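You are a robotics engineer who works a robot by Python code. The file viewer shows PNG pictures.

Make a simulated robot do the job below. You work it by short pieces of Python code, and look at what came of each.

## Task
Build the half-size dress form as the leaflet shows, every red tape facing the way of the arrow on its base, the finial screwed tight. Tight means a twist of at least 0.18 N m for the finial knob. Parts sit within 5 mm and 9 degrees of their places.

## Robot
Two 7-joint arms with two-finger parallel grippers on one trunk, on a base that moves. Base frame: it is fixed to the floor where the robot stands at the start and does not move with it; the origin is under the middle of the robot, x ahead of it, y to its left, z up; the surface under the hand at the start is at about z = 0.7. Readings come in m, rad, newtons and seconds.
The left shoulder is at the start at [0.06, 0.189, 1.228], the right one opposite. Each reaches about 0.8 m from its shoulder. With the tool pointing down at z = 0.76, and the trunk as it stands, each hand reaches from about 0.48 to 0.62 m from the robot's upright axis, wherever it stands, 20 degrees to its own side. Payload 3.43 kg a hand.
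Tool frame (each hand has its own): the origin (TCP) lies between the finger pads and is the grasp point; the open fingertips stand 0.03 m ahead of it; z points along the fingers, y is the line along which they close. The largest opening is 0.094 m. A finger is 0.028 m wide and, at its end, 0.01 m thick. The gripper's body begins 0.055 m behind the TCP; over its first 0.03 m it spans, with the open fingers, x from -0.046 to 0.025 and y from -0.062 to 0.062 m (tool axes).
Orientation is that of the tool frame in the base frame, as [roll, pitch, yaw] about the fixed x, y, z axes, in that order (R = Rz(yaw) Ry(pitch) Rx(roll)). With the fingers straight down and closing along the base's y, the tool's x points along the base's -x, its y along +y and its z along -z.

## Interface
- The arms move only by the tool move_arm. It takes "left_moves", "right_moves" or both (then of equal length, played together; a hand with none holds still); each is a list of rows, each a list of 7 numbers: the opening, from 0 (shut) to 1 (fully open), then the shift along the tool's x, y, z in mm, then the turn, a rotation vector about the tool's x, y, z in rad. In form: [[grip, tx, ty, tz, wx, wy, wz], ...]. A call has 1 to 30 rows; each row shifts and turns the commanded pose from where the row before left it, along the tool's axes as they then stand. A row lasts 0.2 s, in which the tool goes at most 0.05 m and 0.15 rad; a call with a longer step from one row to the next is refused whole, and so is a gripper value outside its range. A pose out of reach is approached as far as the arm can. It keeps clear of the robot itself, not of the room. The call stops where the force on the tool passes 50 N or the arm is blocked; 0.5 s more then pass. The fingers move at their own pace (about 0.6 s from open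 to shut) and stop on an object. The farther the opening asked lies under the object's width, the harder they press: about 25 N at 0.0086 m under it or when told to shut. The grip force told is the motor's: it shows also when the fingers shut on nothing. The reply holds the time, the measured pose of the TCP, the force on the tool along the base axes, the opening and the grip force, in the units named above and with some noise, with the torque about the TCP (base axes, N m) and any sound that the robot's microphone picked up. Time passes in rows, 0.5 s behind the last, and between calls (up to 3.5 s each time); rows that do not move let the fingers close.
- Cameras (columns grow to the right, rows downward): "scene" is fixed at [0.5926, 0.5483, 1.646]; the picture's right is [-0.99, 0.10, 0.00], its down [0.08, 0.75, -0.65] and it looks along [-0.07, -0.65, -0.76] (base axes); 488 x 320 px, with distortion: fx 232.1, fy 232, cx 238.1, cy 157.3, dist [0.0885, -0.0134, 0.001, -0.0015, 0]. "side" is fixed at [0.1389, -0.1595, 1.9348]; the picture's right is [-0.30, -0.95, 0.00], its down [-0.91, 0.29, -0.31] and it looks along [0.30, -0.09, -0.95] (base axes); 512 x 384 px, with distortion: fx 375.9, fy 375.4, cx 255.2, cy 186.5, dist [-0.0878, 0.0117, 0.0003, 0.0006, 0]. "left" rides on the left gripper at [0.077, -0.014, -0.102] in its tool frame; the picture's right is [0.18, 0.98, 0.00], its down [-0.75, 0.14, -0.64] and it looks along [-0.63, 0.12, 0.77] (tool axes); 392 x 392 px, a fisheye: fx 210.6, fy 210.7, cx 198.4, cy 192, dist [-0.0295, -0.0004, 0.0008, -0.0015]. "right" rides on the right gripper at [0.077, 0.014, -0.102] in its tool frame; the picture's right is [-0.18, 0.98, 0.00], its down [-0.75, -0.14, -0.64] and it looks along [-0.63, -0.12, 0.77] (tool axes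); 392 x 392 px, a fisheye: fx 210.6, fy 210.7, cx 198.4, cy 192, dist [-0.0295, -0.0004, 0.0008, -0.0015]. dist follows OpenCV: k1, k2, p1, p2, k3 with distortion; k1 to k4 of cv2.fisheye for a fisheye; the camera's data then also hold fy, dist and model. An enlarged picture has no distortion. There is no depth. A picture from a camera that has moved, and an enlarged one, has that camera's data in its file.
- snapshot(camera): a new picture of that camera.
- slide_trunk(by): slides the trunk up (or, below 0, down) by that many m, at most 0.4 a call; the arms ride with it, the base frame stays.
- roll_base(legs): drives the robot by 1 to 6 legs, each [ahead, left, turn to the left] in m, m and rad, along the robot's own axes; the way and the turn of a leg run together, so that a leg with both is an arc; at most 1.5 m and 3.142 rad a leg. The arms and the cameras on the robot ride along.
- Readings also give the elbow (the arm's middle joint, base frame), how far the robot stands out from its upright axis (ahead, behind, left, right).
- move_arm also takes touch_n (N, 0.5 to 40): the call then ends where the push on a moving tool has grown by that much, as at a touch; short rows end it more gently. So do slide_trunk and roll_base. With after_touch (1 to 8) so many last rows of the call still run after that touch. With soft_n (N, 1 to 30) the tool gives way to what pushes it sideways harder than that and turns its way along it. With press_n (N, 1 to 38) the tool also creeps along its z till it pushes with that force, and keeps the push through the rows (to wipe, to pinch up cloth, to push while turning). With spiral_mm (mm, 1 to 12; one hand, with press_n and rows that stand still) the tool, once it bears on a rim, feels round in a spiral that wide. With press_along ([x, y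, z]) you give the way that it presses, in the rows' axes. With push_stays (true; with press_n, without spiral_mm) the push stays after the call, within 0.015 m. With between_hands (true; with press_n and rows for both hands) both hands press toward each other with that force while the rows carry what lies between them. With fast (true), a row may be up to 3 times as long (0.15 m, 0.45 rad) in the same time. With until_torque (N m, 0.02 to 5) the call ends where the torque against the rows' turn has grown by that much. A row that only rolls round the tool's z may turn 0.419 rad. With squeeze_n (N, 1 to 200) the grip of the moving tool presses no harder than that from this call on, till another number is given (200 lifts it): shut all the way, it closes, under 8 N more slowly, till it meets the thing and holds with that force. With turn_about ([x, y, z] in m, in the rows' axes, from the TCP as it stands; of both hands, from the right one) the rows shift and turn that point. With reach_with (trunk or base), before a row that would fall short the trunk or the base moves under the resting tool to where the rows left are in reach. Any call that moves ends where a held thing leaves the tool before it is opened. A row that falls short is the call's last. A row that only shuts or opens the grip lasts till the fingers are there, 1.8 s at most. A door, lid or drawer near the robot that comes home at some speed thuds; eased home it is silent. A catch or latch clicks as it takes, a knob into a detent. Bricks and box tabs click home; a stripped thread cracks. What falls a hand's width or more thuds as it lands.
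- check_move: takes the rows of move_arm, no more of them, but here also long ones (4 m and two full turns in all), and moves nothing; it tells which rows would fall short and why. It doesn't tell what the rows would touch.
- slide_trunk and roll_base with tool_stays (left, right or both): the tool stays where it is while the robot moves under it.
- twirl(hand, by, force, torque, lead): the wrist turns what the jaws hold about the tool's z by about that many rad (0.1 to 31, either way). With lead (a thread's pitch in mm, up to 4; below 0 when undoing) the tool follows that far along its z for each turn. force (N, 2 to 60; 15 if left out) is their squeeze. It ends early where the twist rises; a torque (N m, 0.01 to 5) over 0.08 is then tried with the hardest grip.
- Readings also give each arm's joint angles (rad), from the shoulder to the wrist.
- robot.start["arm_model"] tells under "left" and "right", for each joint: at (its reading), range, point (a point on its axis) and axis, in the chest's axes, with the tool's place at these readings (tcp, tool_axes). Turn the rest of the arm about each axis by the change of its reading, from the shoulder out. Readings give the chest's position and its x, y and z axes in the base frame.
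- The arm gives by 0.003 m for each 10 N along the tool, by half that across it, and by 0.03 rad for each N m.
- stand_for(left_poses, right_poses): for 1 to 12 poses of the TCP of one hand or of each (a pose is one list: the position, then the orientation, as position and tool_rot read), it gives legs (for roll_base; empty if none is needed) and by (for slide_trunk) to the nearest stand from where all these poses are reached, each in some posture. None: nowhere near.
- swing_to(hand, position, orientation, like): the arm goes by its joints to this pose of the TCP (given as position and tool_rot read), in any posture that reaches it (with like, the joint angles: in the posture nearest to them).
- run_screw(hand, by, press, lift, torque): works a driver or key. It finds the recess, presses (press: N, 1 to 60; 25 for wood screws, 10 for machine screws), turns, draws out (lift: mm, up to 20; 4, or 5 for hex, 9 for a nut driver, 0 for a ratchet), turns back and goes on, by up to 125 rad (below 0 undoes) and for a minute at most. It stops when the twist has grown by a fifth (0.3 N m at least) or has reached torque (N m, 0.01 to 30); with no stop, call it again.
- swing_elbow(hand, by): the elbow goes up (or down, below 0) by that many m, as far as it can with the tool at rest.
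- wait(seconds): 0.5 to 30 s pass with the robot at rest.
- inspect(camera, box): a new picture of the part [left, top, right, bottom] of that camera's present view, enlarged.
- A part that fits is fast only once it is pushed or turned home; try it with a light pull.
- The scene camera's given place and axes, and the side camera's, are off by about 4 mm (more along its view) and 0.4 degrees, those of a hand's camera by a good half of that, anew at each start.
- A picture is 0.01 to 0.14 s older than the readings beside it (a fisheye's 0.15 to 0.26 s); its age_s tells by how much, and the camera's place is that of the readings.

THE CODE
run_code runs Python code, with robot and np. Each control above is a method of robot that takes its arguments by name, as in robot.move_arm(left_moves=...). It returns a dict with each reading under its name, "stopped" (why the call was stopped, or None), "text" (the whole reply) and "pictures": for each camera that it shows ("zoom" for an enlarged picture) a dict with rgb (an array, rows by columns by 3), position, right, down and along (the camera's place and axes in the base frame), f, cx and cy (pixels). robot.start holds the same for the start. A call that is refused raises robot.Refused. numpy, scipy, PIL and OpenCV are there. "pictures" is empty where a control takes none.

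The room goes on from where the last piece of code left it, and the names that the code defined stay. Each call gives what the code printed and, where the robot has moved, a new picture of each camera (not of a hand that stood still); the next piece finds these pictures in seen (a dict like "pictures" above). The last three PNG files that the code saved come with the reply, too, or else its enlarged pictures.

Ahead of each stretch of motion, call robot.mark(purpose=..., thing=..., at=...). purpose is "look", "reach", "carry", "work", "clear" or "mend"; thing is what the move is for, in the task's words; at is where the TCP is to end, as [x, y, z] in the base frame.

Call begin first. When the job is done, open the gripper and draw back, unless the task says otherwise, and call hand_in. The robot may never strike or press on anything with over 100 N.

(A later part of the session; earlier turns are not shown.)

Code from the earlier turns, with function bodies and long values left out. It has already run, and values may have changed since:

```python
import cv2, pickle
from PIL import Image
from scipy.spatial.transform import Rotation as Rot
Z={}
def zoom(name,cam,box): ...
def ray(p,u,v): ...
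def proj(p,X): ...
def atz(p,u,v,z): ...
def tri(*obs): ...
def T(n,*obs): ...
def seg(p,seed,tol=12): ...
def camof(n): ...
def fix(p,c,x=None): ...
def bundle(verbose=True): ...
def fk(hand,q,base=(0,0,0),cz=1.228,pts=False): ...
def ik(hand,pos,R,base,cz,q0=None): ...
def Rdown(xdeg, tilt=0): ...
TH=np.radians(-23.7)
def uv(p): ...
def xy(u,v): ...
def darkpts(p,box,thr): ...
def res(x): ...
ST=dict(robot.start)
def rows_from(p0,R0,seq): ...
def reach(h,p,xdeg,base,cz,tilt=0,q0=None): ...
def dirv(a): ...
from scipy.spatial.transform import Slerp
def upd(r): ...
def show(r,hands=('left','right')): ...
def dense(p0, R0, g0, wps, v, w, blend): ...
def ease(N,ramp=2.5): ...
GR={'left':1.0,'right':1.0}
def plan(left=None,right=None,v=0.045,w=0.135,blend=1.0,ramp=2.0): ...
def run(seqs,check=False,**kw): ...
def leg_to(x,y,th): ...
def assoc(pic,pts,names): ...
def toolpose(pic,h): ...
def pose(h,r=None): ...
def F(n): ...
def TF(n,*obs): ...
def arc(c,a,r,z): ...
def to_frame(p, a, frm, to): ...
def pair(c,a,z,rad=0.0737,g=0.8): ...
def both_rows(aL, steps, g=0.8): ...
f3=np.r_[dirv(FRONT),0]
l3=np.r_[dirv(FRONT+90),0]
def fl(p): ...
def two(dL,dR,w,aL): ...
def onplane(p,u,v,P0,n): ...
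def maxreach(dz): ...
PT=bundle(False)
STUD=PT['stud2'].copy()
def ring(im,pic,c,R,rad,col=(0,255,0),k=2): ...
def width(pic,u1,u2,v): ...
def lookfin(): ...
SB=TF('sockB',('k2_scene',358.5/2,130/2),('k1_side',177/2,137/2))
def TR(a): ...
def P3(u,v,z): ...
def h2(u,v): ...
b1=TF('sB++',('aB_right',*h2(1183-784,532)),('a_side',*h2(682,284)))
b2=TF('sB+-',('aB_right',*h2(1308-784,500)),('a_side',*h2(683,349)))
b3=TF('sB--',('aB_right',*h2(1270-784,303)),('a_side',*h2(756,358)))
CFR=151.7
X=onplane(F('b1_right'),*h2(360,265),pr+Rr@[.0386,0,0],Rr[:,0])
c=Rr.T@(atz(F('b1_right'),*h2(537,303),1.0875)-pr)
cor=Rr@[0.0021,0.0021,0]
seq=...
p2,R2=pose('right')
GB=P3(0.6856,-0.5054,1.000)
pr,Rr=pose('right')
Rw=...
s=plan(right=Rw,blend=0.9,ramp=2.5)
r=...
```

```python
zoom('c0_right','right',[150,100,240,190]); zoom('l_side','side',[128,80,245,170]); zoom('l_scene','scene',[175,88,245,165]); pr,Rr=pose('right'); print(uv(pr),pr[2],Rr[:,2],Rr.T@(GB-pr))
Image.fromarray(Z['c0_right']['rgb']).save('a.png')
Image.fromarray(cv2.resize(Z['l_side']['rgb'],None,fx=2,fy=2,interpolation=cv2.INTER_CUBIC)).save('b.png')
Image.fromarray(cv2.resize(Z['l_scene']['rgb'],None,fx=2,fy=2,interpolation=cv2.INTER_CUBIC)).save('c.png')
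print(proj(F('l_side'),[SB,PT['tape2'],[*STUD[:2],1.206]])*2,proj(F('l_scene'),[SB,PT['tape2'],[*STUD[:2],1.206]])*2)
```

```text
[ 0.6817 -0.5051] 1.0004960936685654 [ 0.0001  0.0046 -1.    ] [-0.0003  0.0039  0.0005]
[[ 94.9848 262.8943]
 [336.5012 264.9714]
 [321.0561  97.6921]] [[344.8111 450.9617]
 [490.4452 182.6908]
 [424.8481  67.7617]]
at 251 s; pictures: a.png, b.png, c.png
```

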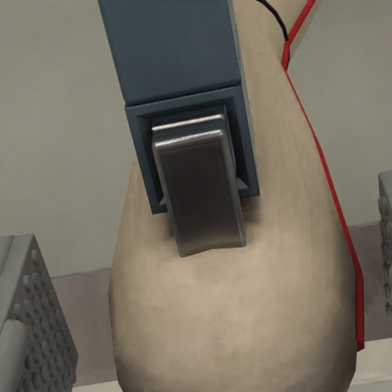

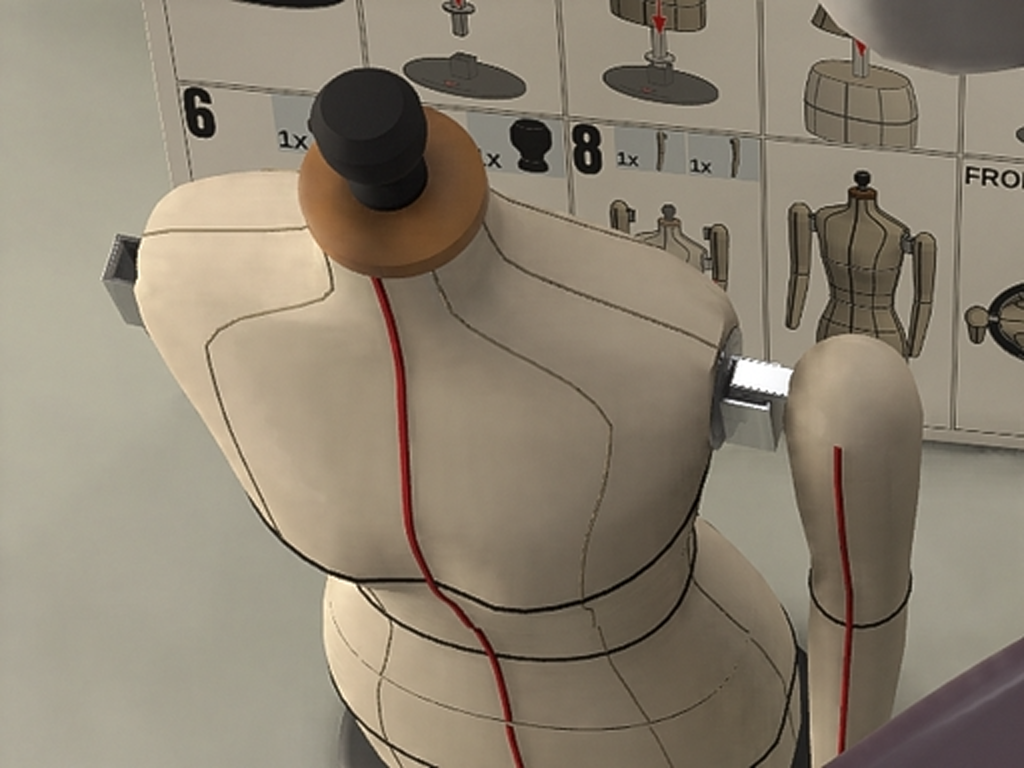

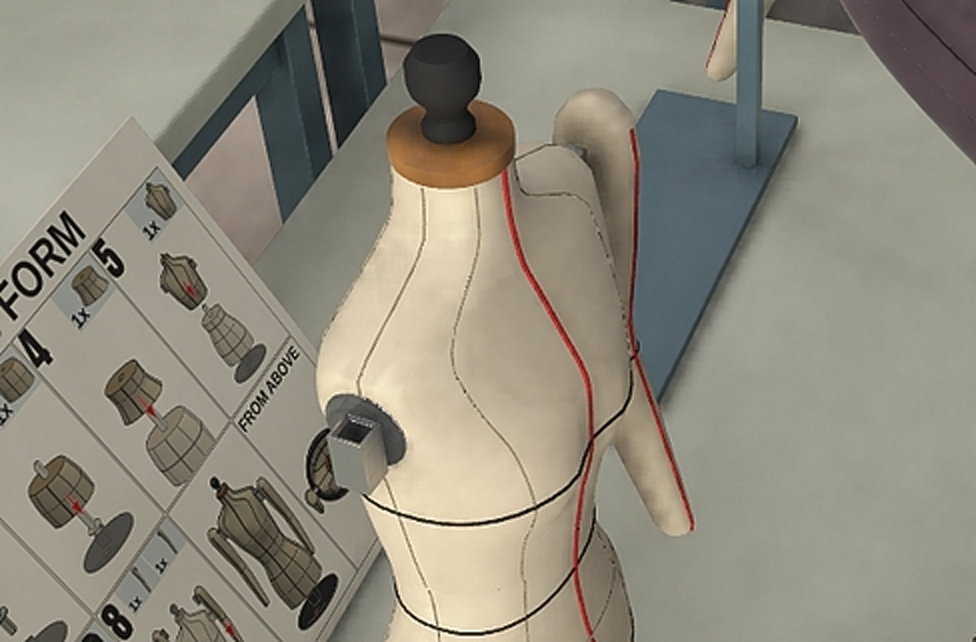

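```python
SB2=TF('sockB',('l_side',*h2(121,261)),('l_scene',*h2(354,430))); t3=TF('tape',('l_side',*h2(376,279)),('l_scene',*h2(506,174))); print(fl(SB2),fl(t3))
r=upd(robot.move_arm(right_moves=[[0.58,-0.3,1.0,0,0,0,0],[0.55,-0.3,1.0,0,0,0,0],[0.52,-0.3,0.8,0,0,0,0],[0.0,0,0,0,0,0,0]])); GR['right']=0; show(r,['right'])
zoom('c1_right','right',[150,100,240,190]); PB0=pose('right')
TB_=np.r_[SB2[:2]-0.0365*dirv(CFR+90),1.139]; print(uv(TB_))
robot.mark(purpose="carry",thing="second arm",at=[float(TB_[0]),float(TB_[1]),1.098])
r=upd(robot.slide_trunk(by=0.045)); show(r,['right'])
Rw=[(P3(0.70,-0.48,1.085),TR(93),0),(P3(0.79,-0.27,1.14),TR(122),0),(P3(0.795,0.0,1.15),TR(170),0),(P3(0.775,0.17,1.15),TR(210),0),(P3(0.725,0.285,1.148),TR(243),0),(np.r_[SB2[:2]-0.062*dirv(CFR+90)-0.015*dirv(CFR),1.144],Rdown(CFR+86),0),(TB_,Rdown(CFR+90),0,0.014)]
s=plan(right=Rw,w=0.14,v=0.045); print(np.array([np.r_[uv(x[0]),x[0][2]] for x in s['right']])[[0,1,2,3,-7,-6,-5,-4,-3,-2,-1]]); r=run(s,check=True)
if 'every row' in r['text']: r=run(s)
```

```text
sockB [ 0.6842 -0.0223  1.0923] [0. 0.]
tape [ 0.6158 -0.099   1.1557] [0.2 0.2]
[  0.  -88.9] [25.8 10.6]
t 253.1 stopped: None
right [ 0.4244 -0.7394  1.0022] xhead 66.1 z [ 0.0001 -0.0012 -1.    ] F [0.2, 0.6, -0.3] T [-0.02, 0.01, 0.01] gap 0.042 25.3 q [ 1.89  0.63  0.56  1.58 -0.    0.36  0.48]
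  > right joints allow a turn about the tool's z of: [2.443, -3.491]
base [0.2795, -0.1985, 0.379] chest [0.2782, -0.2044, 1.2944]
[0.6384 0.291 ]
t 254.2 stopped: None
right [ 0.4236 -0.7398  1.0465] xhead 66.1 z [ 0.0009  0.0007 -1.    ] F [-0.7, -0.9, -0.7] T [-0.01, -0.03, 0.0] gap 0.042 24.6 q [ 1.89  0.64  0.55  1.59 -0.    0.36  0.48]
base [0.2795, -0.1985, 0.379] chest [0.2787, -0.2032, 1.3359]
[[ 0.6882 -0.4998  1.0558]
 [ 0.6996 -0.4781  1.0762]
 [ 0.7157 -0.4432  1.0944]
 [ 0.7328 -0.4034  1.1051]
 [ 0.7301  0.269   1.1482]
 [ 0.7093  0.2897  1.1471]
 [ 0.6813  0.3037  1.1455]
 [ 0.6589  0.3083  1.1435]
 [ 0.6463  0.3022  1.1413]
 [ 0.6404  0.2938  1.1396]
 [ 0.6384  0.291   1.139 ]]
28 rows: every row is in reach
t 260.9 stopped: None
right [0.699  0.0078 1.14  ] xhead -118.4 z [ 0.0063 -0.     -1.    ] F [0.1, 0.0, 0.4] T [-0.01, -0.01, -0.03] gap 0.042 24.5 q [-0.52  0.68  0.34  1.35 -0.01  0.77 -0.18]
  > right joints allow a turn about the tool's z of: [3.142, -2.793]
base [0.2795, -0.1985, 0.379] chest [0.2798, -0.1998, 1.3358]
at 261 s; pictures: scene, right, left, side, 415_zoom.png
```

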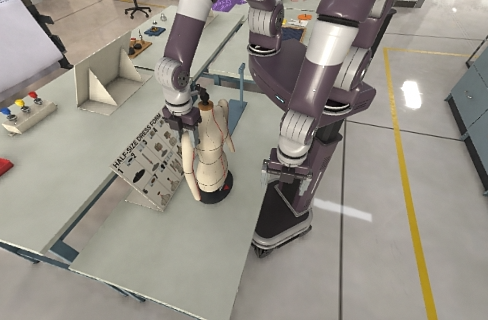

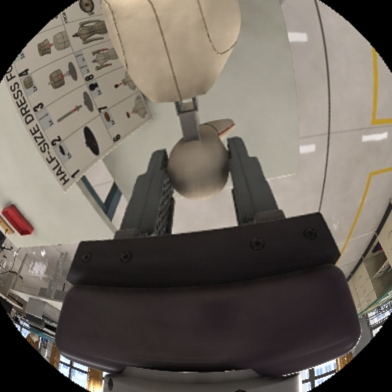

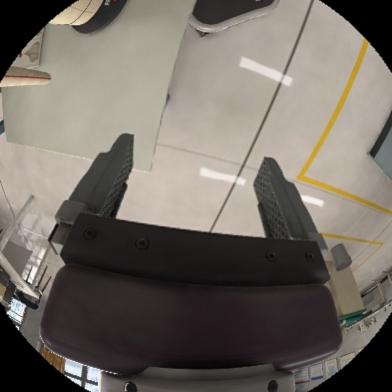

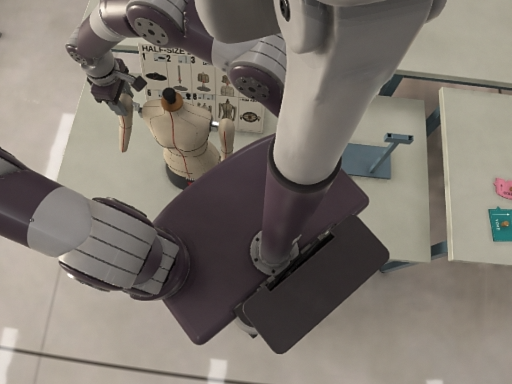

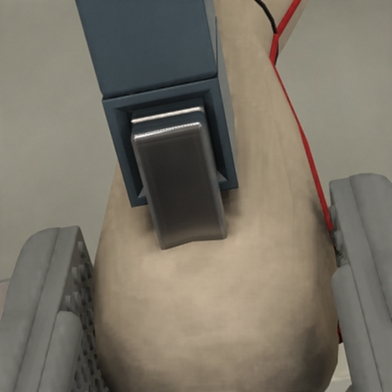

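```python
print(r['text'])
zoom('c2_right','right',[150,85,255,205]); zoom('c_side','side',[90,60,220,170]); zoom('c_scene','scene',[160,95,250,210]); pr,Rr=pose('right'); print(pr,Rr[:,2])
Image.fromarray(cv2.resize(Z['c2_right']['rgb'],None,fx=2,fy=2,interpolation=cv2.INTER_CUBIC)).save('a.png')
Image.fromarray(cv2.resize(Z['c_side']['rgb'],None,fx=2,fy=2,interpolation=cv2.INTER_CUBIC)).save('b.png')
Image.fromarray(cv2.resize(Z['c_scene']['rgb'],None,fx=2,fy=2,interpolation=cv2.INTER_CUBIC)).save('c.png')
```

```text
time: 260.9
left_position: [0.4327, 0.1948, 1.1181]
left_tool_rot: [-3.133, 0.0, -1.89]
left_ft_force: [0.0, 0.6, 0.3]
left_ft_torque: [0.0, 0.0, -0.01]
left_finger_gap: 0.0939
left_finger_force: 0.0
left_joint angles: [0.503, -0.075, 0.972, 1.899, 0.026, 0.342, 0.349]
left_elbow: [0.3549, 0.1007, 1.5675]
right_position: [0.699, 0.0078, 1.14]
right_tool_rot: [-3.136, 0.003, -2.067]
right_ft_force: [0.1, 0.0, 0.4]
right_ft_torque: [-0.01, -0.01, -0.03]
right_finger_gap: 0.042
right_finger_force: 24.5
right_joint angles: [-0.515, 0.677, 0.335, 1.353, -0.01, 0.771, -0.176]
right_elbow: [0.5624, -0.1578, 1.5151]
right joints allow a turn about the tool's z of: [3.142, -2.793]
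trunk travel left (down, up): [-0.908, 0.082]
robot x, y, heading: [0.2795, -0.1985, 0.379]
stands out: [0.522, 0.252, 0.365, 0.277]
chest position: [0.2798, -0.1998, 1.3358]
chest axes: [[0.9307, 0.3659, -0.0013], [-0.3659, 0.9307, -0.001], [0.0009, 0.0014, 1.0]]
[0.7014 0.0093 1.1396] [ 0.0089 -0.0023 -1.    ]
at 261 s; pictures: a.png, b.png, c.png
```

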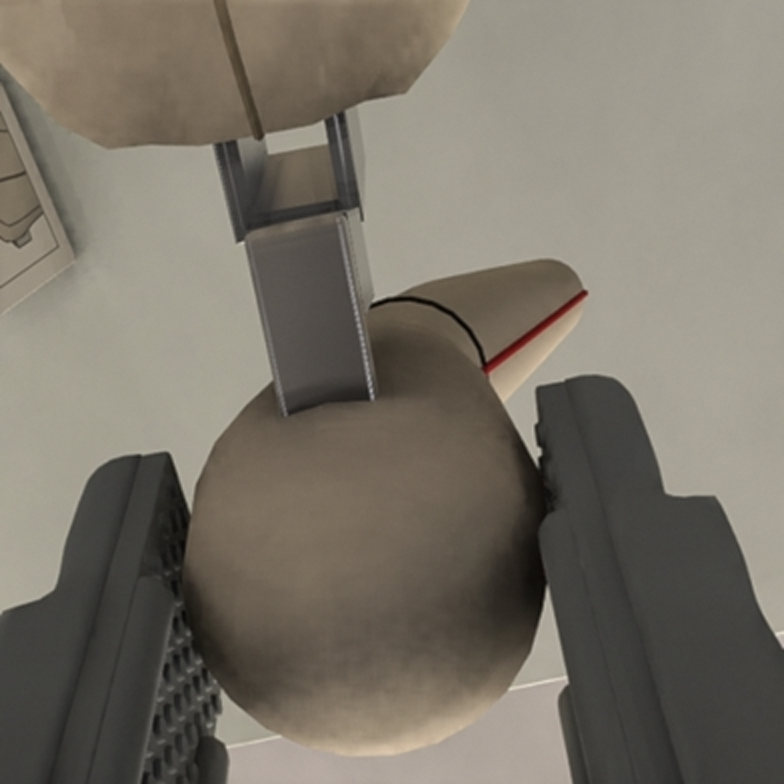

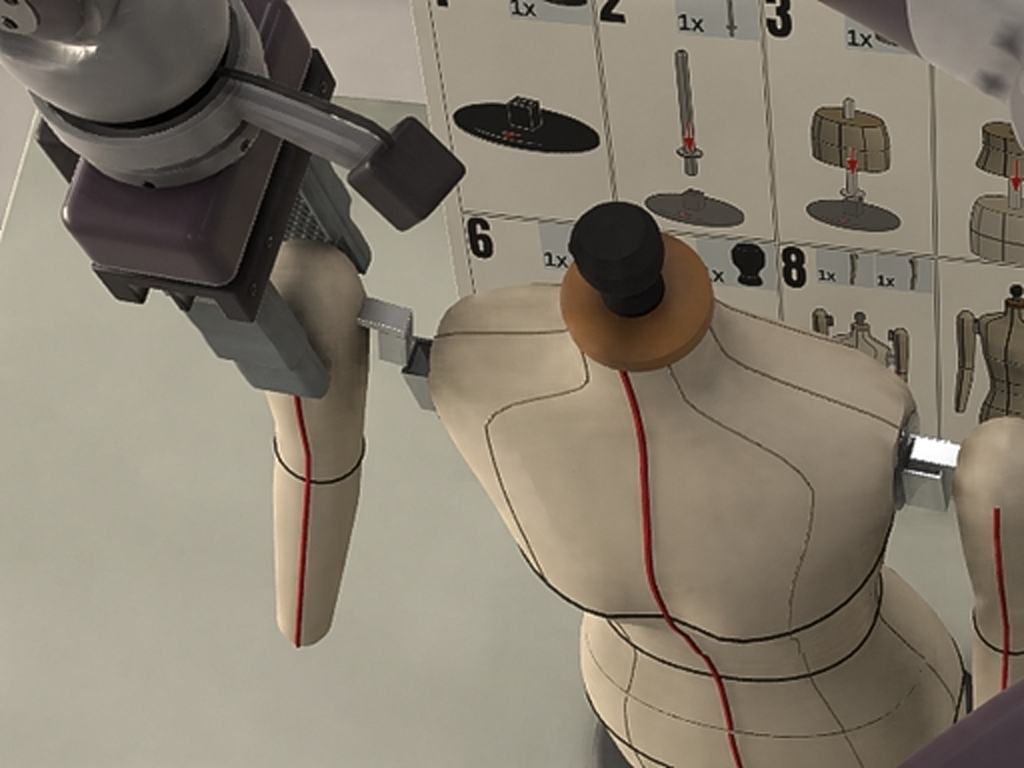

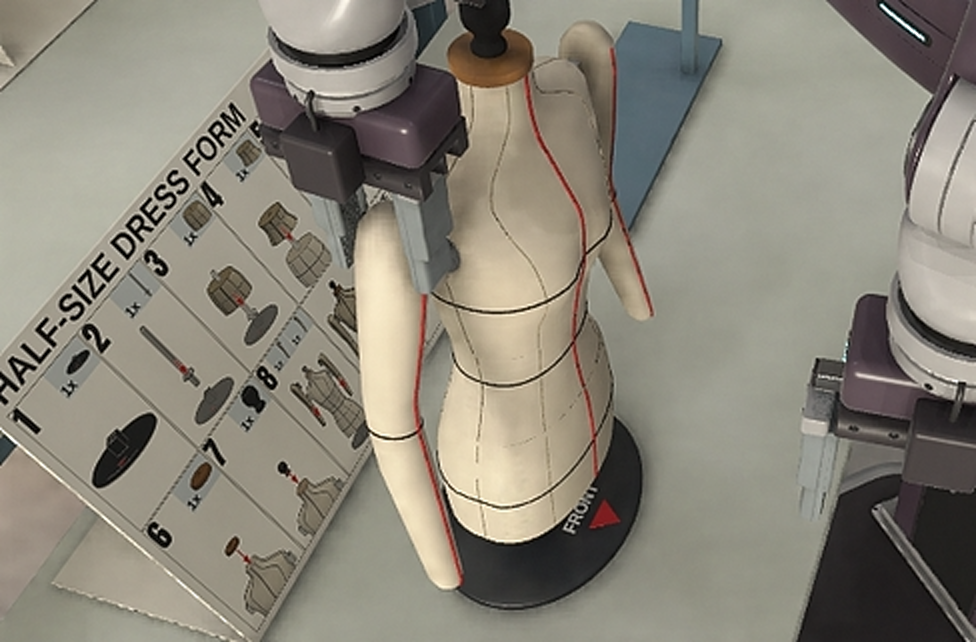

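```python
e1=TF('elbow',('c2_right',*h2(486,371)),('c_side',*h2(308,482)),('c_scene',*h2(420,432))); e2=TF('end',('c2_right',*h2(587,293)),('c_side',*h2(298,646)),('c_scene',*h2(462,580)))
e1t,e2t=Rr.T@(e1-pr),Rr.T@(e2-pr); print(e1t,e2t,np.degrees(np.arctan2(-(e2t-e1t)[0],(e2t-e1t)[2])),np.degrees(np.arctan2(-e2t[0],e2t[2]-0.008)))
k1=TF('bracket end front',('c2_right',*h2(343,216)),('c_side',*h2(405,331))); k2=TF('bracket end back',('c2_right',*h2(246,238)),('c_side',*h2(411,309)))
print(Rr.T@(k1-pr),Rr.T@(k2-pr))
zoom('rack_side','side',[335,120,430,190]); zoom('rack2_side','side',[358,115,432,170])
print(proj(F('rack2_side'),[b1,b2,b3]))
Image.fromarray(np.hstack([Z['a_side']['rgb'],Z['rack2_side']['rgb']])).save('a.png')
```

```text
elbow [0.7001 0.0465 1.0035] [1.9 0.8 1.2]
end [0.6866 0.0898 0.8974] [1.9 1.3 0.7]
[-0.0318  0.02    0.136 ] [-0.0633  0.0534  0.2419] 16.521878022568426 15.134703882165509
bracket end front [ 0.6786 -0.0242  1.12  ] [0.8 0.8]
bracket end back [ 0.6878 -0.0281  1.1185] [0.6 0.6]
[0.0404 0.0043 0.0194] [ 0.0394 -0.0056  0.0211]
[[339.2406 140.3786]
 [339.8881 173.2691]
 [376.7339 178.2348]]
at 261 s; pictures: a.png
```

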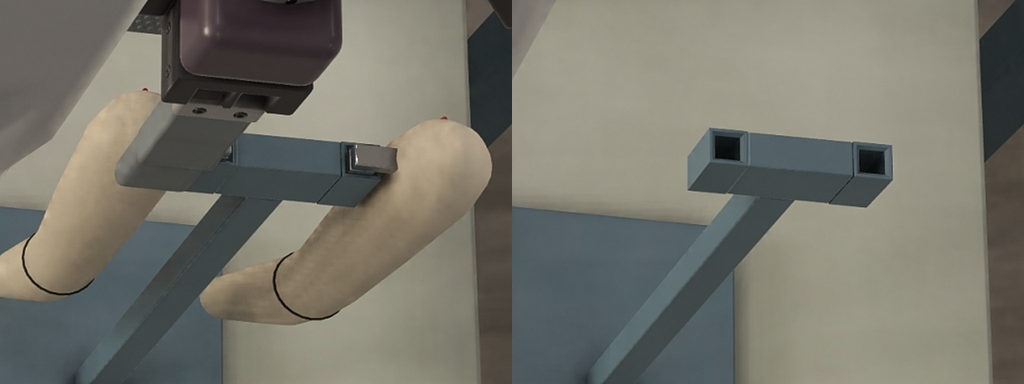

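```python
th=np.radians(16.3); d_t=np.array([-np.sin(th),0,np.cos(th)]); ex_t=np.array([np.cos(th),0,np.sin(th)])
bt=(Rr.T@(k1-pr)+Rr.T@(k2-pr))/2; bt[1]=0.0; pegb=bt-0.005*ex_t+0.030*d_t; print(pegb,pr+Rr@pegb,SB2,Rr.T@(SB2-pr))
Rt=Rdown(CFR+90,-15); tgt=SB2+[0,0,0.012]-Rt@pegb-np.r_[0.001*dirv(CFR+90),0]; print(tgt)
cur=pr+Rr@pegb; goal=tgt+Rt@pegb; sl=Slerp([0,1],Rot.from_matrix([Rr,Rt])); seq=[]
for a,b in [(0.05,0.35),(0.2,0.75),(0.45,1),(0.7,1),(0.9,1),(1,1)]:
    R=sl(a).as_matrix(); P=np.r_[cur[:2]+(goal-cur)[:2]*a,cur[2]+(goal-cur)[2]*b]; seq.append((P-R@pegb,R,0))
r=run({'right':seq},check=True)
if 'every row' in r['text']:
    robot.mark(purpose="mend",thing="second arm",at=[float(x) for x in tgt]); r=run({'right':seq})
```

```text
[0.0266 0.     0.0477] [ 0.6891 -0.0143  1.0919] [ 0.6842 -0.0223  1.0923] [0.036  0.0005 0.0472]
[0.7028 0.0121 1.1435]
6 rows: right hand would fall short: row 4 (row 4: joint 6 at its end (1 is at the shoulder); short by 0.002 m and 0.052 rad; no clear posture reaches the last pose from here; it does with the base 0.1 m ahead and 0.0 to the left; it does with the tool turned by [0.244, 0.07, -0.052] rad about the base axes; with reach_with the robot looks for a place from which the rows are in reach)
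at 261 s; pictures: scene, side
```

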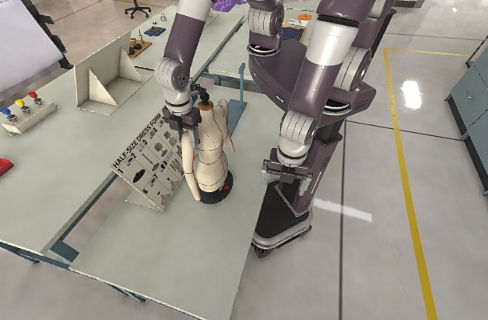

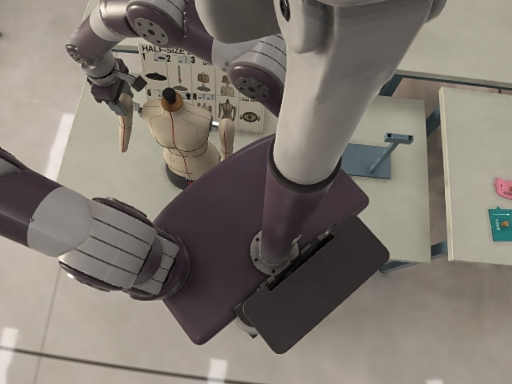

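```python
zoom('c3_right','right',[150,85,255,205]); zoom('c_side','side',[105,85,185,165]); zoom('c_scene','scene',[160,105,240,205]); pr,Rr=pose('right'); print(pr,Rr[:,2],pr+Rr@pegb,fl(pr+Rr@pegb),fl(SB2))
for n,nm in [('c3_right','a'),('c_side','b'),('c_scene','c')]:
    im=cv2.resize(np.clip(Z[n]['rgb']*1.2,0,255).astype(np.uint8),None,fx=2,fy=2,interpolation=cv2.INTER_CUBIC)
    Rs=Rdown(CFR+90)
    for q in proj(F(n),[SB2+Rs@[a*.0078,b*.0078,0] for a,b in[(1,-1),(1,1),(-1,1),(-1,-1)]]): cv2.circle(im,(int(q[0]*2+1),int(q[1]*2+1)),2,(0,255,0),-1)
    for q in proj(F(n),[pr+Rr@(pegb+a*.005*ex_t+[0,b*.005,0]-k*d_t) for a,b in[(1,-1),(1,1),(-1,1),(-1,-1)] for k in (0,0.03)]): cv2.circle(im,(int(q[0]*2+1),int(q[1]*2+1)),2,(255,0,255),-1)
    Image.fromarray(im).save(nm+'.png')
```

```text
[0.7014 0.0093 1.1396] [ 0.0089 -0.0023 -1.    ] [ 0.6891 -0.0143  1.0919] [ -0.7 -98.3] [  0.  -88.9]
at 261 s; pictures: a.png, b.png, c.png
```

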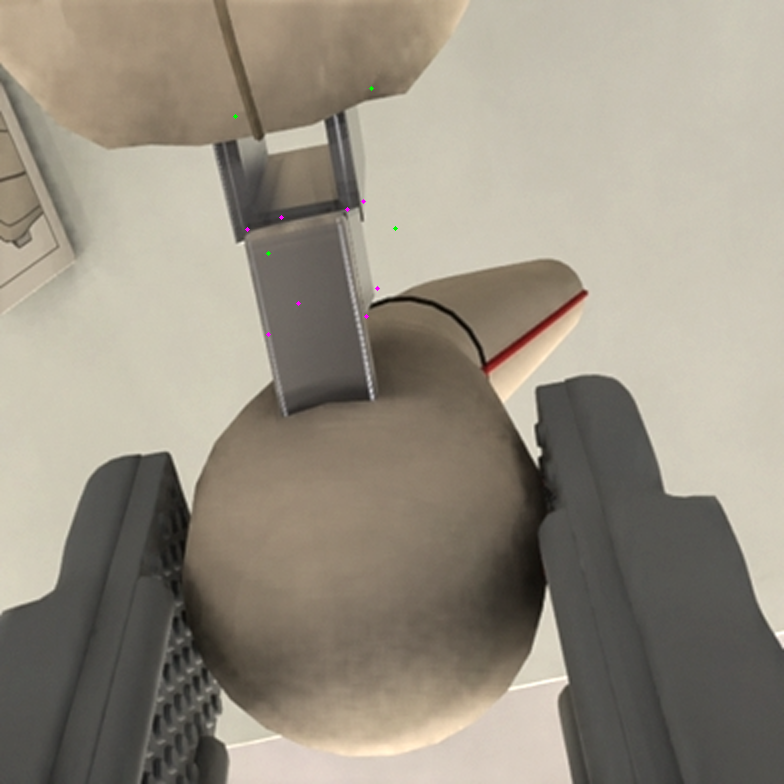

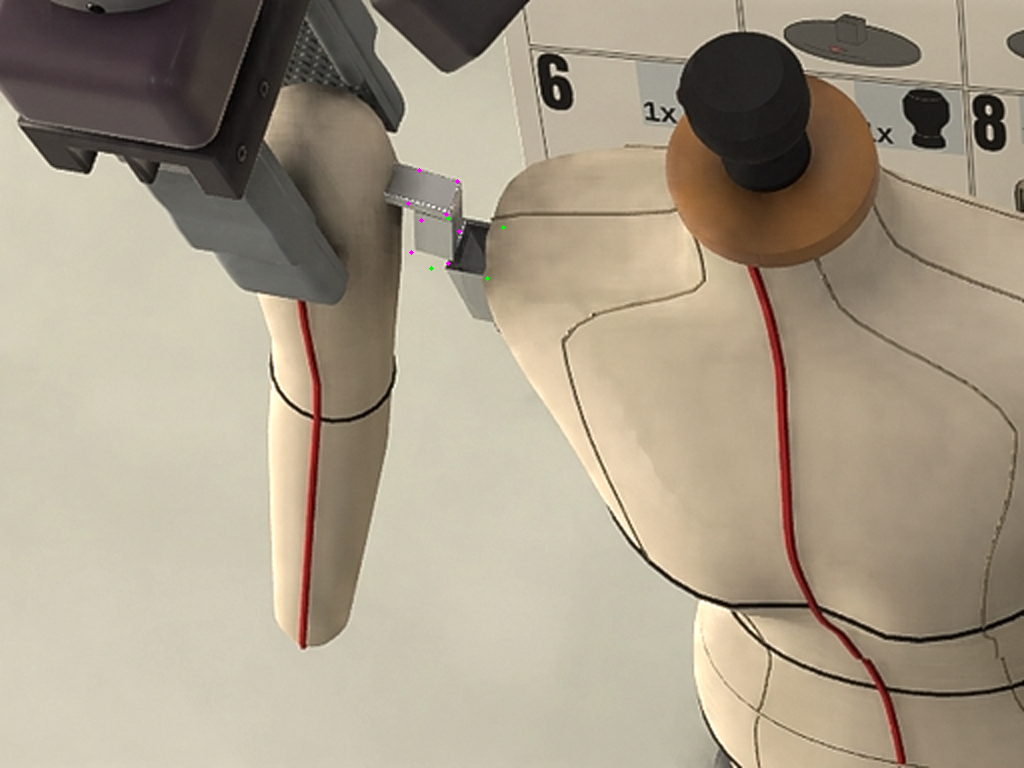

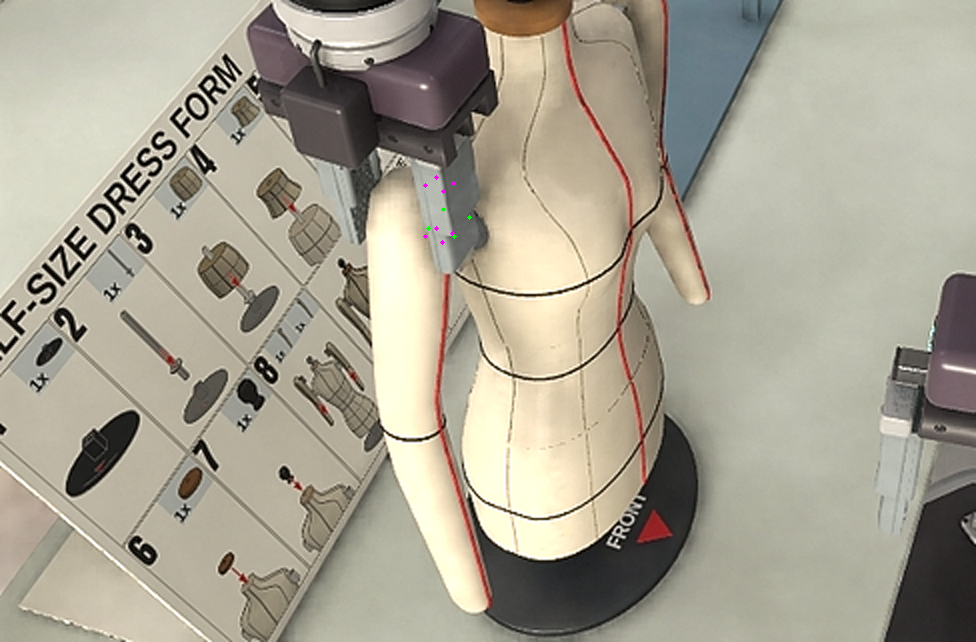

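```python
B=np.array(ST['robot x, y, heading']); print(uv(B),np.degrees(B[2]-TH))
eul=lambda R:[float(x) for x in Rot.from_matrix(R).as_euler('xyz')]
r=robot.stand_for(right_poses=[[float(x) for x in tgt]+eul(Rt),[float(x) for x in tgt-[0,0,0.04]]+eul(Rt)]); print(r['text'])
q0=ST['right_joint angles']
for du,dv,dh,cz in [(0,0.08,0,1.41),(-0.03,0.10,0,1.41),(-0.04,0.12,0,1.40),(-0.06,0.14,0,1.40),(-0.06,0.15,0,1.336),(-0.08,0.18,0,1.336),(-0.08,0.22,0,1.336)]:
    b=np.r_[B[:2]+xy(du,dv),B[2]+np.radians(dh)]
    q,e,er=ik('right',tgt+[0,0,0.01],Rt,b,cz,q0)
    Rb=Rot.from_euler('z',b[2]).as_matrix()[:2,:2]
    pts={'armA':xy(0.615,0.025),'bust':xy(0.57,0.12),'neck':xy(0.63,0.157)}
    print(du,dv,cz,'e %.4f %.3f'%(e,er),np.round(q,2),{k:np.round(Rb.T@(p-b[:2]),3).tolist() for k,p in pts.items()})
sd=fix(seen['side'],'side'); Rb=Rot.from_euler('z',B[2]).as_matrix()[:2,:2]
for u,v in [(274,133),(230,153),(190,183),(160,215),(368,199)]: print('deck',Rb.T@(atz(sd,u,v,1.236)[:2]-B[:2]))
```

```text
[ 0.3357 -0.0694] 45.4151004354582
legs: [[0.075, 0.075, 0.0]]
by: 0.0
0 0.08 1.41 e 0.0000 0.000 [-0.48  0.76  0.4   1.41 -0.07  0.84 -0.16] {'armA': [0.206, -0.189], 'bust': [0.242, -0.09], 'neck': [0.311, -0.107]}
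-0.03 0.1 1.41 e 0.0000 0.000 [-0.4   0.73  0.42  1.44 -0.1   0.81 -0.22] {'armA': [0.213, -0.224], 'bust': [0.249, -0.125], 'neck': [0.318, -0.142]}
-0.04 0.12 1.4 e 0.0000 0.000 [-0.36  0.66  0.44  1.51 -0.12  0.78 -0.24] {'armA': [0.206, -0.245], 'bust': [0.242, -0.147], 'neck': [0.31, -0.163]}
-0.06 0.14 1.4 e 0.0000 0.000 [-0.3   0.64  0.45  1.55 -0.15  0.75 -0.28] {'armA': [0.206, -0.274], 'bust': [0.242, -0.175], 'neck': [0.31, -0.192]}
-0.06 0.15 1.336 e 0.0000 0.000 [-0.29  0.48  0.4   1.64 -0.13  0.87 -0.31] {'armA': [0.199, -0.281], 'bust': [0.235, -0.182], 'neck': [0.303, -0.199]}
-0.08 0.18 1.336 e 0.0000 0.000 [-0.21  0.44  0.42  1.7  -0.17  0.82 -0.37] {'armA': [0.191, -0.316], 'bust': [0.227, -0.217], 'neck': [0.296, -0.234]}
-0.08 0.22 1.336 e 0.0000 0.000 [-0.14  0.35  0.46  1.82 -0.2   0.74 -0.39] {'armA': [0.163, -0.344], 'bust': [0.199, -0.245], 'neck': [0.267, -0.262]}
deck [ 0.1246 -0.1572]
deck [ 0.1466 -0.0598]
deck [0.1463 0.0405]
deck [0.1306 0.1237]
deck [-0.0995 -0.2078]
at 261 s; pictures: scene, side
```

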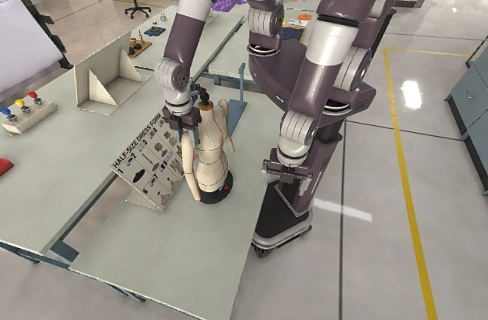

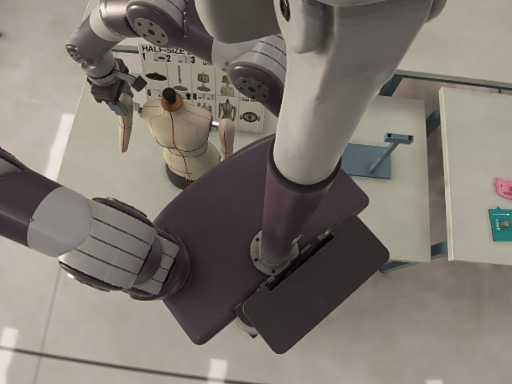

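```python
robot.mark(purpose="mend",thing="second arm",at=[float(x) for x in tgt])
r=upd(robot.slide_trunk(by=0.07)); show(r,['right'])
b=np.r_[B[:2]+xy(-0.035,0.11),B[2]]
r=upd(robot.roll_base(legs=[leg_to(*b)],tool_stays="right")); show(r,['right'])
pr,Rr=pose('right')
SB3=SB2+np.r_[-0.0022*dirv(CFR)+0.002*dirv(CFR+90),0]
goal=SB3+[0,0,0.016]-np.r_[0.002*dirv(CFR+90),0]; cur=pr+Rr@pegb; sl=Slerp([0,1],Rot.from_matrix([Rr,Rt])); seq=[]
for a,b_ in [(0.08,0.03),(0.28,0.15),(0.52,0.35),(0.76,0.57),(0.93,0.77),(1,0.92),(1,1)]:
    R=sl(a).as_matrix(); P=np.r_[cur[:2]+(goal-cur)[:2]*a,cur[2]+(goal-cur)[2]*b_]; seq.append((P-R@pegb,R,0))
r=run({'right':seq},check=True)
if 'every row' in r['text']: r=run({'right':seq})
```

```text
t 262.3 stopped: None
right [0.7013 0.009  1.2091] xhead -118.4 z [ 0.0063 -0.     -1.    ] F [-0.2, 0.4, -0.5] T [-0.03, 0.0, 0.0] gap 0.042 25.2 q [-0.52  0.7   0.3   1.38 -0.01  0.76 -0.18]
base [0.2795, -0.1985, 0.379] chest [0.2792, -0.1992, 1.4072]
t 265.8 stopped: None
right [0.701  0.0086 1.21  ] xhead -118.5 z [ 0.0067 -0.0014 -1.    ] F [-0.8, 0.3, -0.1] T [-0.02, -0.01, 0.05] gap 0.042 25.7 q [-0.35  0.41  0.44  1.74 -0.01  0.54 -0.34]
base [0.2929, -0.0864, 0.376] chest [0.2931, -0.0859, 1.4054]
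7 rows: every row is in reach
t 267.7 stopped: None
right [0.7028 0.0085 1.1463] xhead -118.4 z [-0.1212 -0.2256 -0.9666] F [0.4, -0.3, -0.3] T [0.03, 0.0, -0.04] gap 0.042 25.2 q [-0.38  0.72  0.4   1.5  -0.12  0.77 -0.22]
  > right joints allow a turn about the tool's z of: [3.142, -2.793]
base [0.2929, -0.0864, 0.376] chest [0.2932, -0.086, 1.4054]
at 268 s; pictures: scene, right, left, side
```

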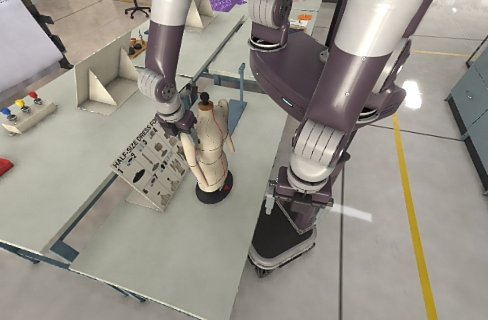

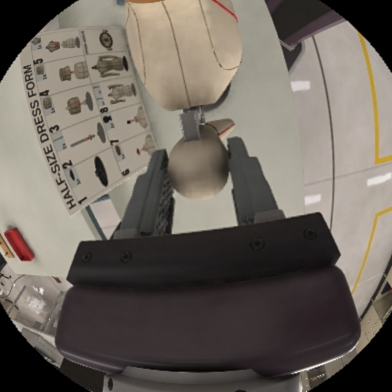

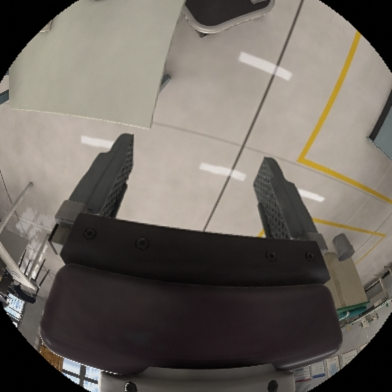

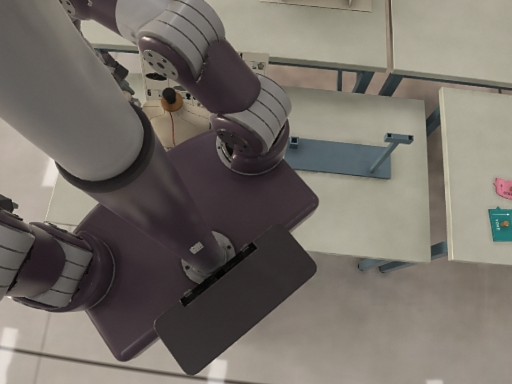

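```python
def lookB():
    global pr,Rr
    zoom('c4_right','right',[160,90,240,170]); zoom('c_scene','scene',[160,105,240,205]); pr,Rr=pose('right'); print(pr,Rr[:,2],pr+Rr@pegb,fl(pr+Rr@pegb),fl(SB3),Rr@d_t)
    for n,nm in [('c4_right','a'),('c_scene','c')]:
        im=cv2.resize(np.clip(Z[n]['rgb']*1.3,0,255).astype(np.uint8),None,fx=2,fy=2,interpolation=cv2.INTER_CUBIC)
        Rs=Rdown(CFR+90)
        for q in proj(F(n),[SB3+Rs@[a*.0078,b*.0078,0] for a,b in[(1,-1),(1,1),(-1,1),(-1,-1)]]): cv2.circle(im,(int(q[0]*2+1),int(q[1]*2+1)),2,(0,255,0),-1)
        for q in proj(F(n),[pr+Rr@(pegb+a*.005*ex_t+[0,b*.005,0]-k*d_t) for a,b in[(1,-1),(1,1),(-1,1),(-1,-1)] for k in (0,0.03)]): cv2.circle(im,(int(q[0]*2+1),int(q[1]*2+1)),2,(255,0,255),-1)
        Image.fromarray(im).save(nm+'.png')
lookB()
for pic,pts in [('c2_right',[(237,242),(363,220)])]:
    for z in (1.088,1.092): print(z,[fl(atz(F(pic),*h2(u,v),z)) for u,v in pts])
print(TF('sock corner',('c2_right',*h2(363,220)),('c_side',*h2(446,269))))
```

```text
[0.704  0.0099 1.1465] [-0.1212 -0.2253 -0.9667] [ 0.686  -0.0235  1.1073] [ -2.1 -88.6] [ -2.2 -86.9] [ 0.0127  0.0225 -0.9996]
1.088 [array([-12. , -95.9]), array([  3.8, -96.5])]
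1.092 [array([-11.3, -94.7]), array([  4.1, -95.2])]
sock corner [ 0.6849 -0.0135  1.0844] [0.6 0.6]
[ 0.6849 -0.0135  1.0844]
at 268 s; pictures: a.png, c.png
```

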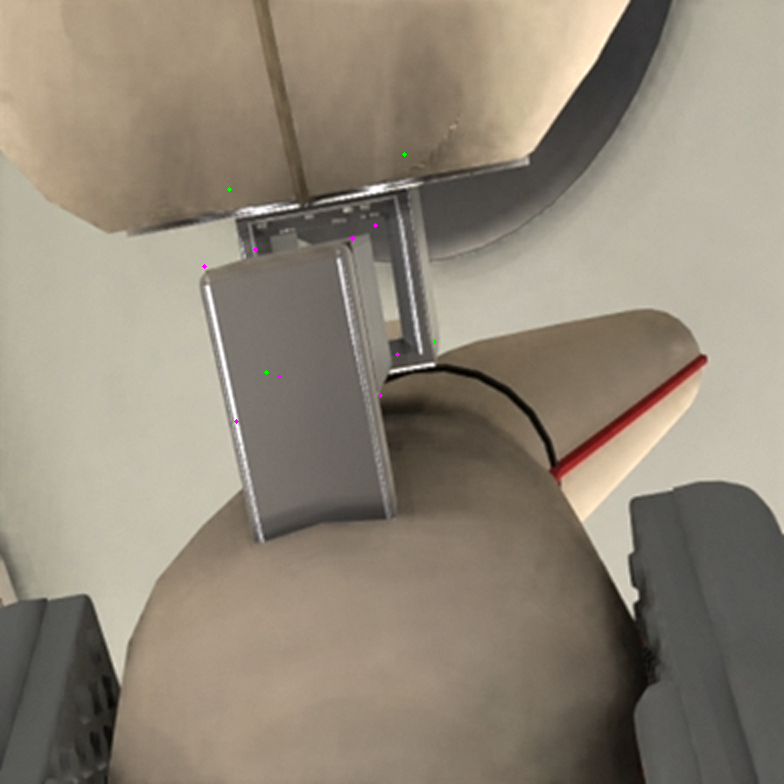

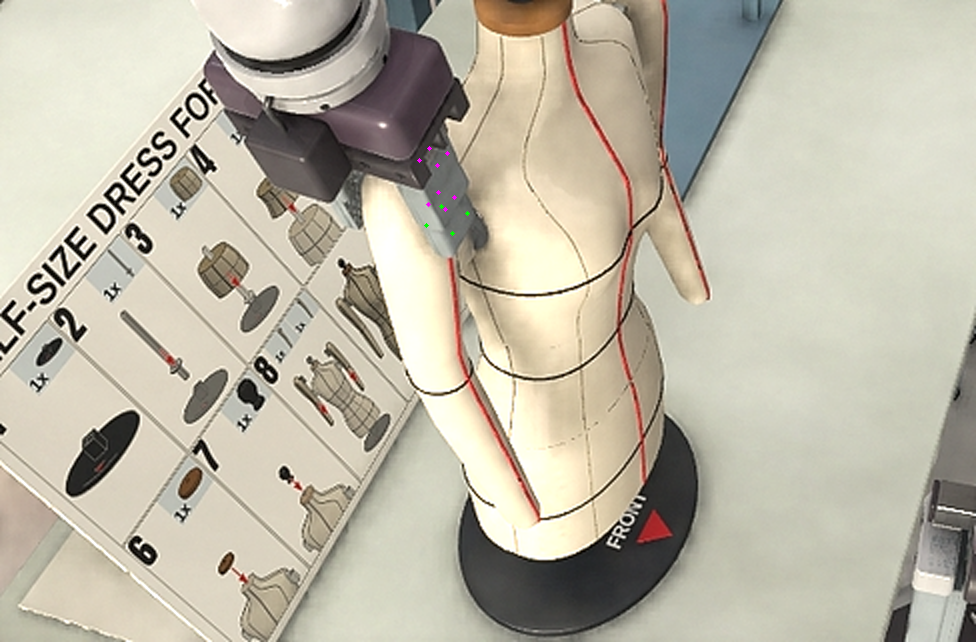

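```python
dn=Rr@d_t; dn=np.array([dn[0]*0.7,dn[1]*0.7,-1.0]); cor=0.0007*f3+0.0006*l3
robot.mark(purpose="carry",thing="second arm",at=[float(x) for x in pr+cor+dn*0.04])
seq=[(pr+cor*min(1,(i+1)/2)+dn*z,Rr,0) for i,z in enumerate(np.linspace(0.003,0.047,13))]
r=run({'right':seq},touch_n=4)
p2,R2=pose('right'); print(p2,pr[2]-p2[2],p2+R2@pegb)
```

```text
t 270.7 stopped: None
right [0.7029 0.0104 1.0997] xhead -118.4 z [-0.1212 -0.2256 -0.9666] F [0.1, 1.1, 0.0] T [0.01, 0.04, 0.02] gap 0.042 24.9 q [-0.39  0.83  0.43  1.43 -0.12  0.7  -0.21]
  > right joints allow a turn about the tool's z of: [3.142, -2.793]
base [0.2929, -0.0864, 0.376] chest [0.2933, -0.086, 1.4054]
[0.7028 0.011  1.1003] 0.0462111820330291 [ 0.6849 -0.0225  1.0611]
at 271 s; pictures: scene, right, side
```

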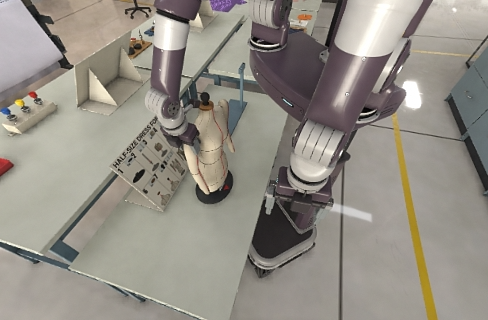

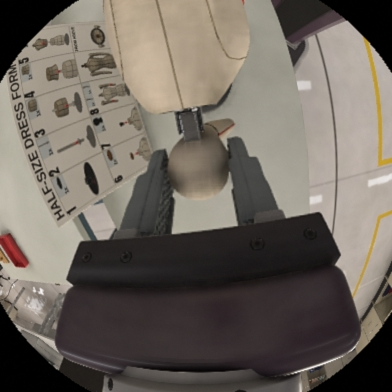

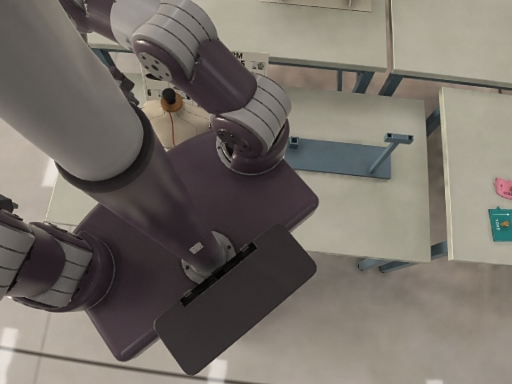

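```python
lookB()
```

```text
[0.7028 0.011  1.1003] [-0.1203 -0.2265 -0.9665] [ 0.6849 -0.0225  1.0611] [ -0.6 -89. ] [ -2.2 -86.9] [ 0.0128  0.0216 -0.9997]
at 271 s; pictures: a.png, c.png
```

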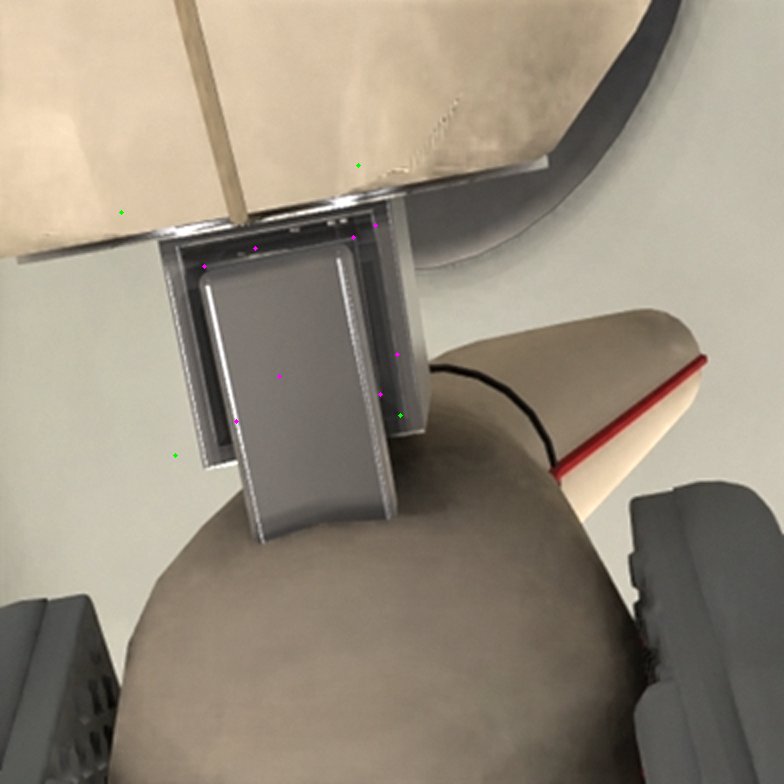

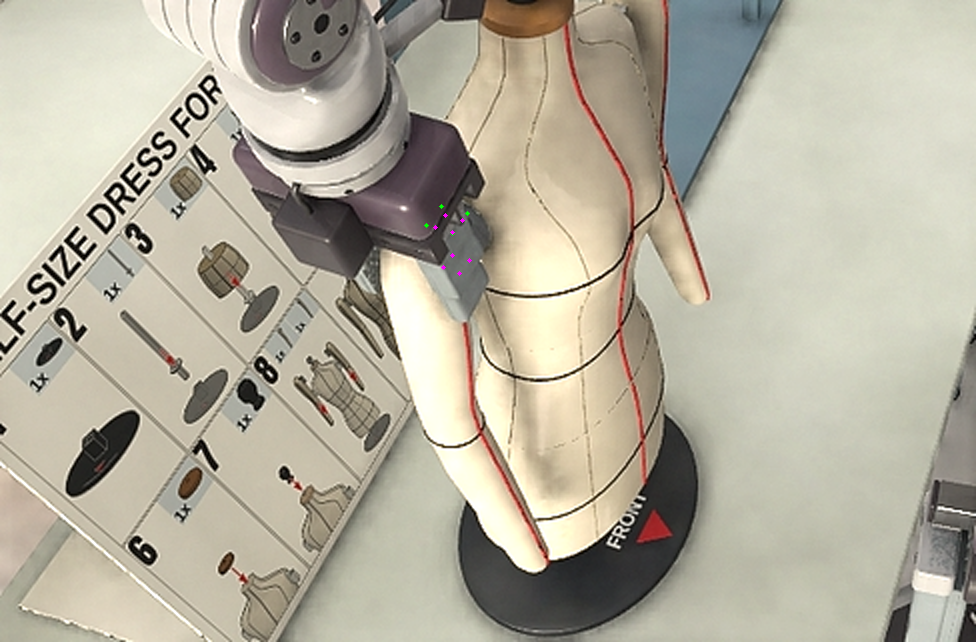

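```python
seq=[(pr+dn*z,Rr,0) for z in np.linspace(0.002,0.014,7)]
r=run({'right':seq},touch_n=3)
p2,R2=pose('right'); print(p2,pr[2]-p2[2],p2+R2@pegb)
```

```text
t 271.6 stopped: stopped in row 2 (right hand): the force on the tool changed by as much as was asked; the commanded pose now lies on the row's line, as far along as the tool got
right [0.702  0.009  1.1005] xhead -118.4 z [-0.1203 -0.2239 -0.9672] F [0.4, -0.6, 0.1] T [-0.02, -0.01, 0.0] gap 0.042 24.3 q [-0.39  0.83  0.43  1.44 -0.12  0.7  -0.21]
  > right joints allow a turn about the tool's z of: [3.142, -2.793]
  > stopped in row 2 (right hand): the force on the tool changed by as much as was asked; the commanded pose now lies on the row's line, as far along as the tool got
base [0.2929, -0.0864, 0.376] chest [0.2933, -0.086, 1.4054]
[0.7017 0.0102 1.1011] -0.000738722153826421 [ 0.6837 -0.0231  1.0617]
at 272 s; pictures: scene, side
```

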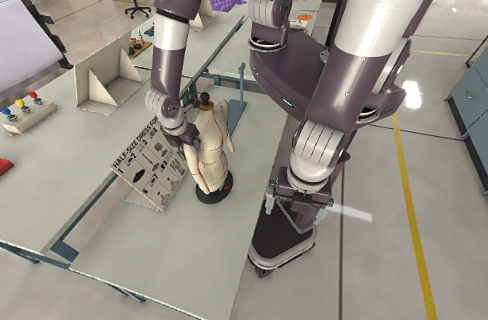

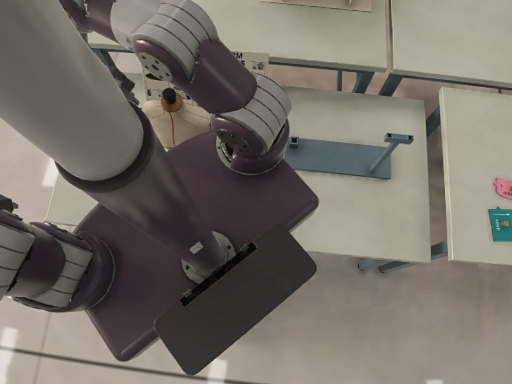

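```python
lookB(); zoom('m_side','side',[145,80,205,140]); zoom('m_scene','scene',[185,85,230,130])
Image.fromarray(np.vstack([Z['m_side']['rgb'][:,:488],Z['m_scene']['rgb']])).save('b.png')
print(proj(F('m_side'),[PT['tape2'],[*STUD[:2],1.206]]),proj(F('m_scene'),[PT['tape2'],[*STUD[:2],1.206]])+[0,384])
```

```text
[0.7017 0.0102 1.1011] [-0.1206 -0.2226 -0.9674] [ 0.6837 -0.0231  1.0617] [  0.1 -88. ] [ -2.2 -86.9] [ 0.0132  0.0254 -0.9995]
[[195.0242 196.3832]
 [183.4791  71.3425]] [[264.5363 561.8582]
 [208.2119 463.1754]]
at 272 s; pictures: a.png, c.png, b.png
```

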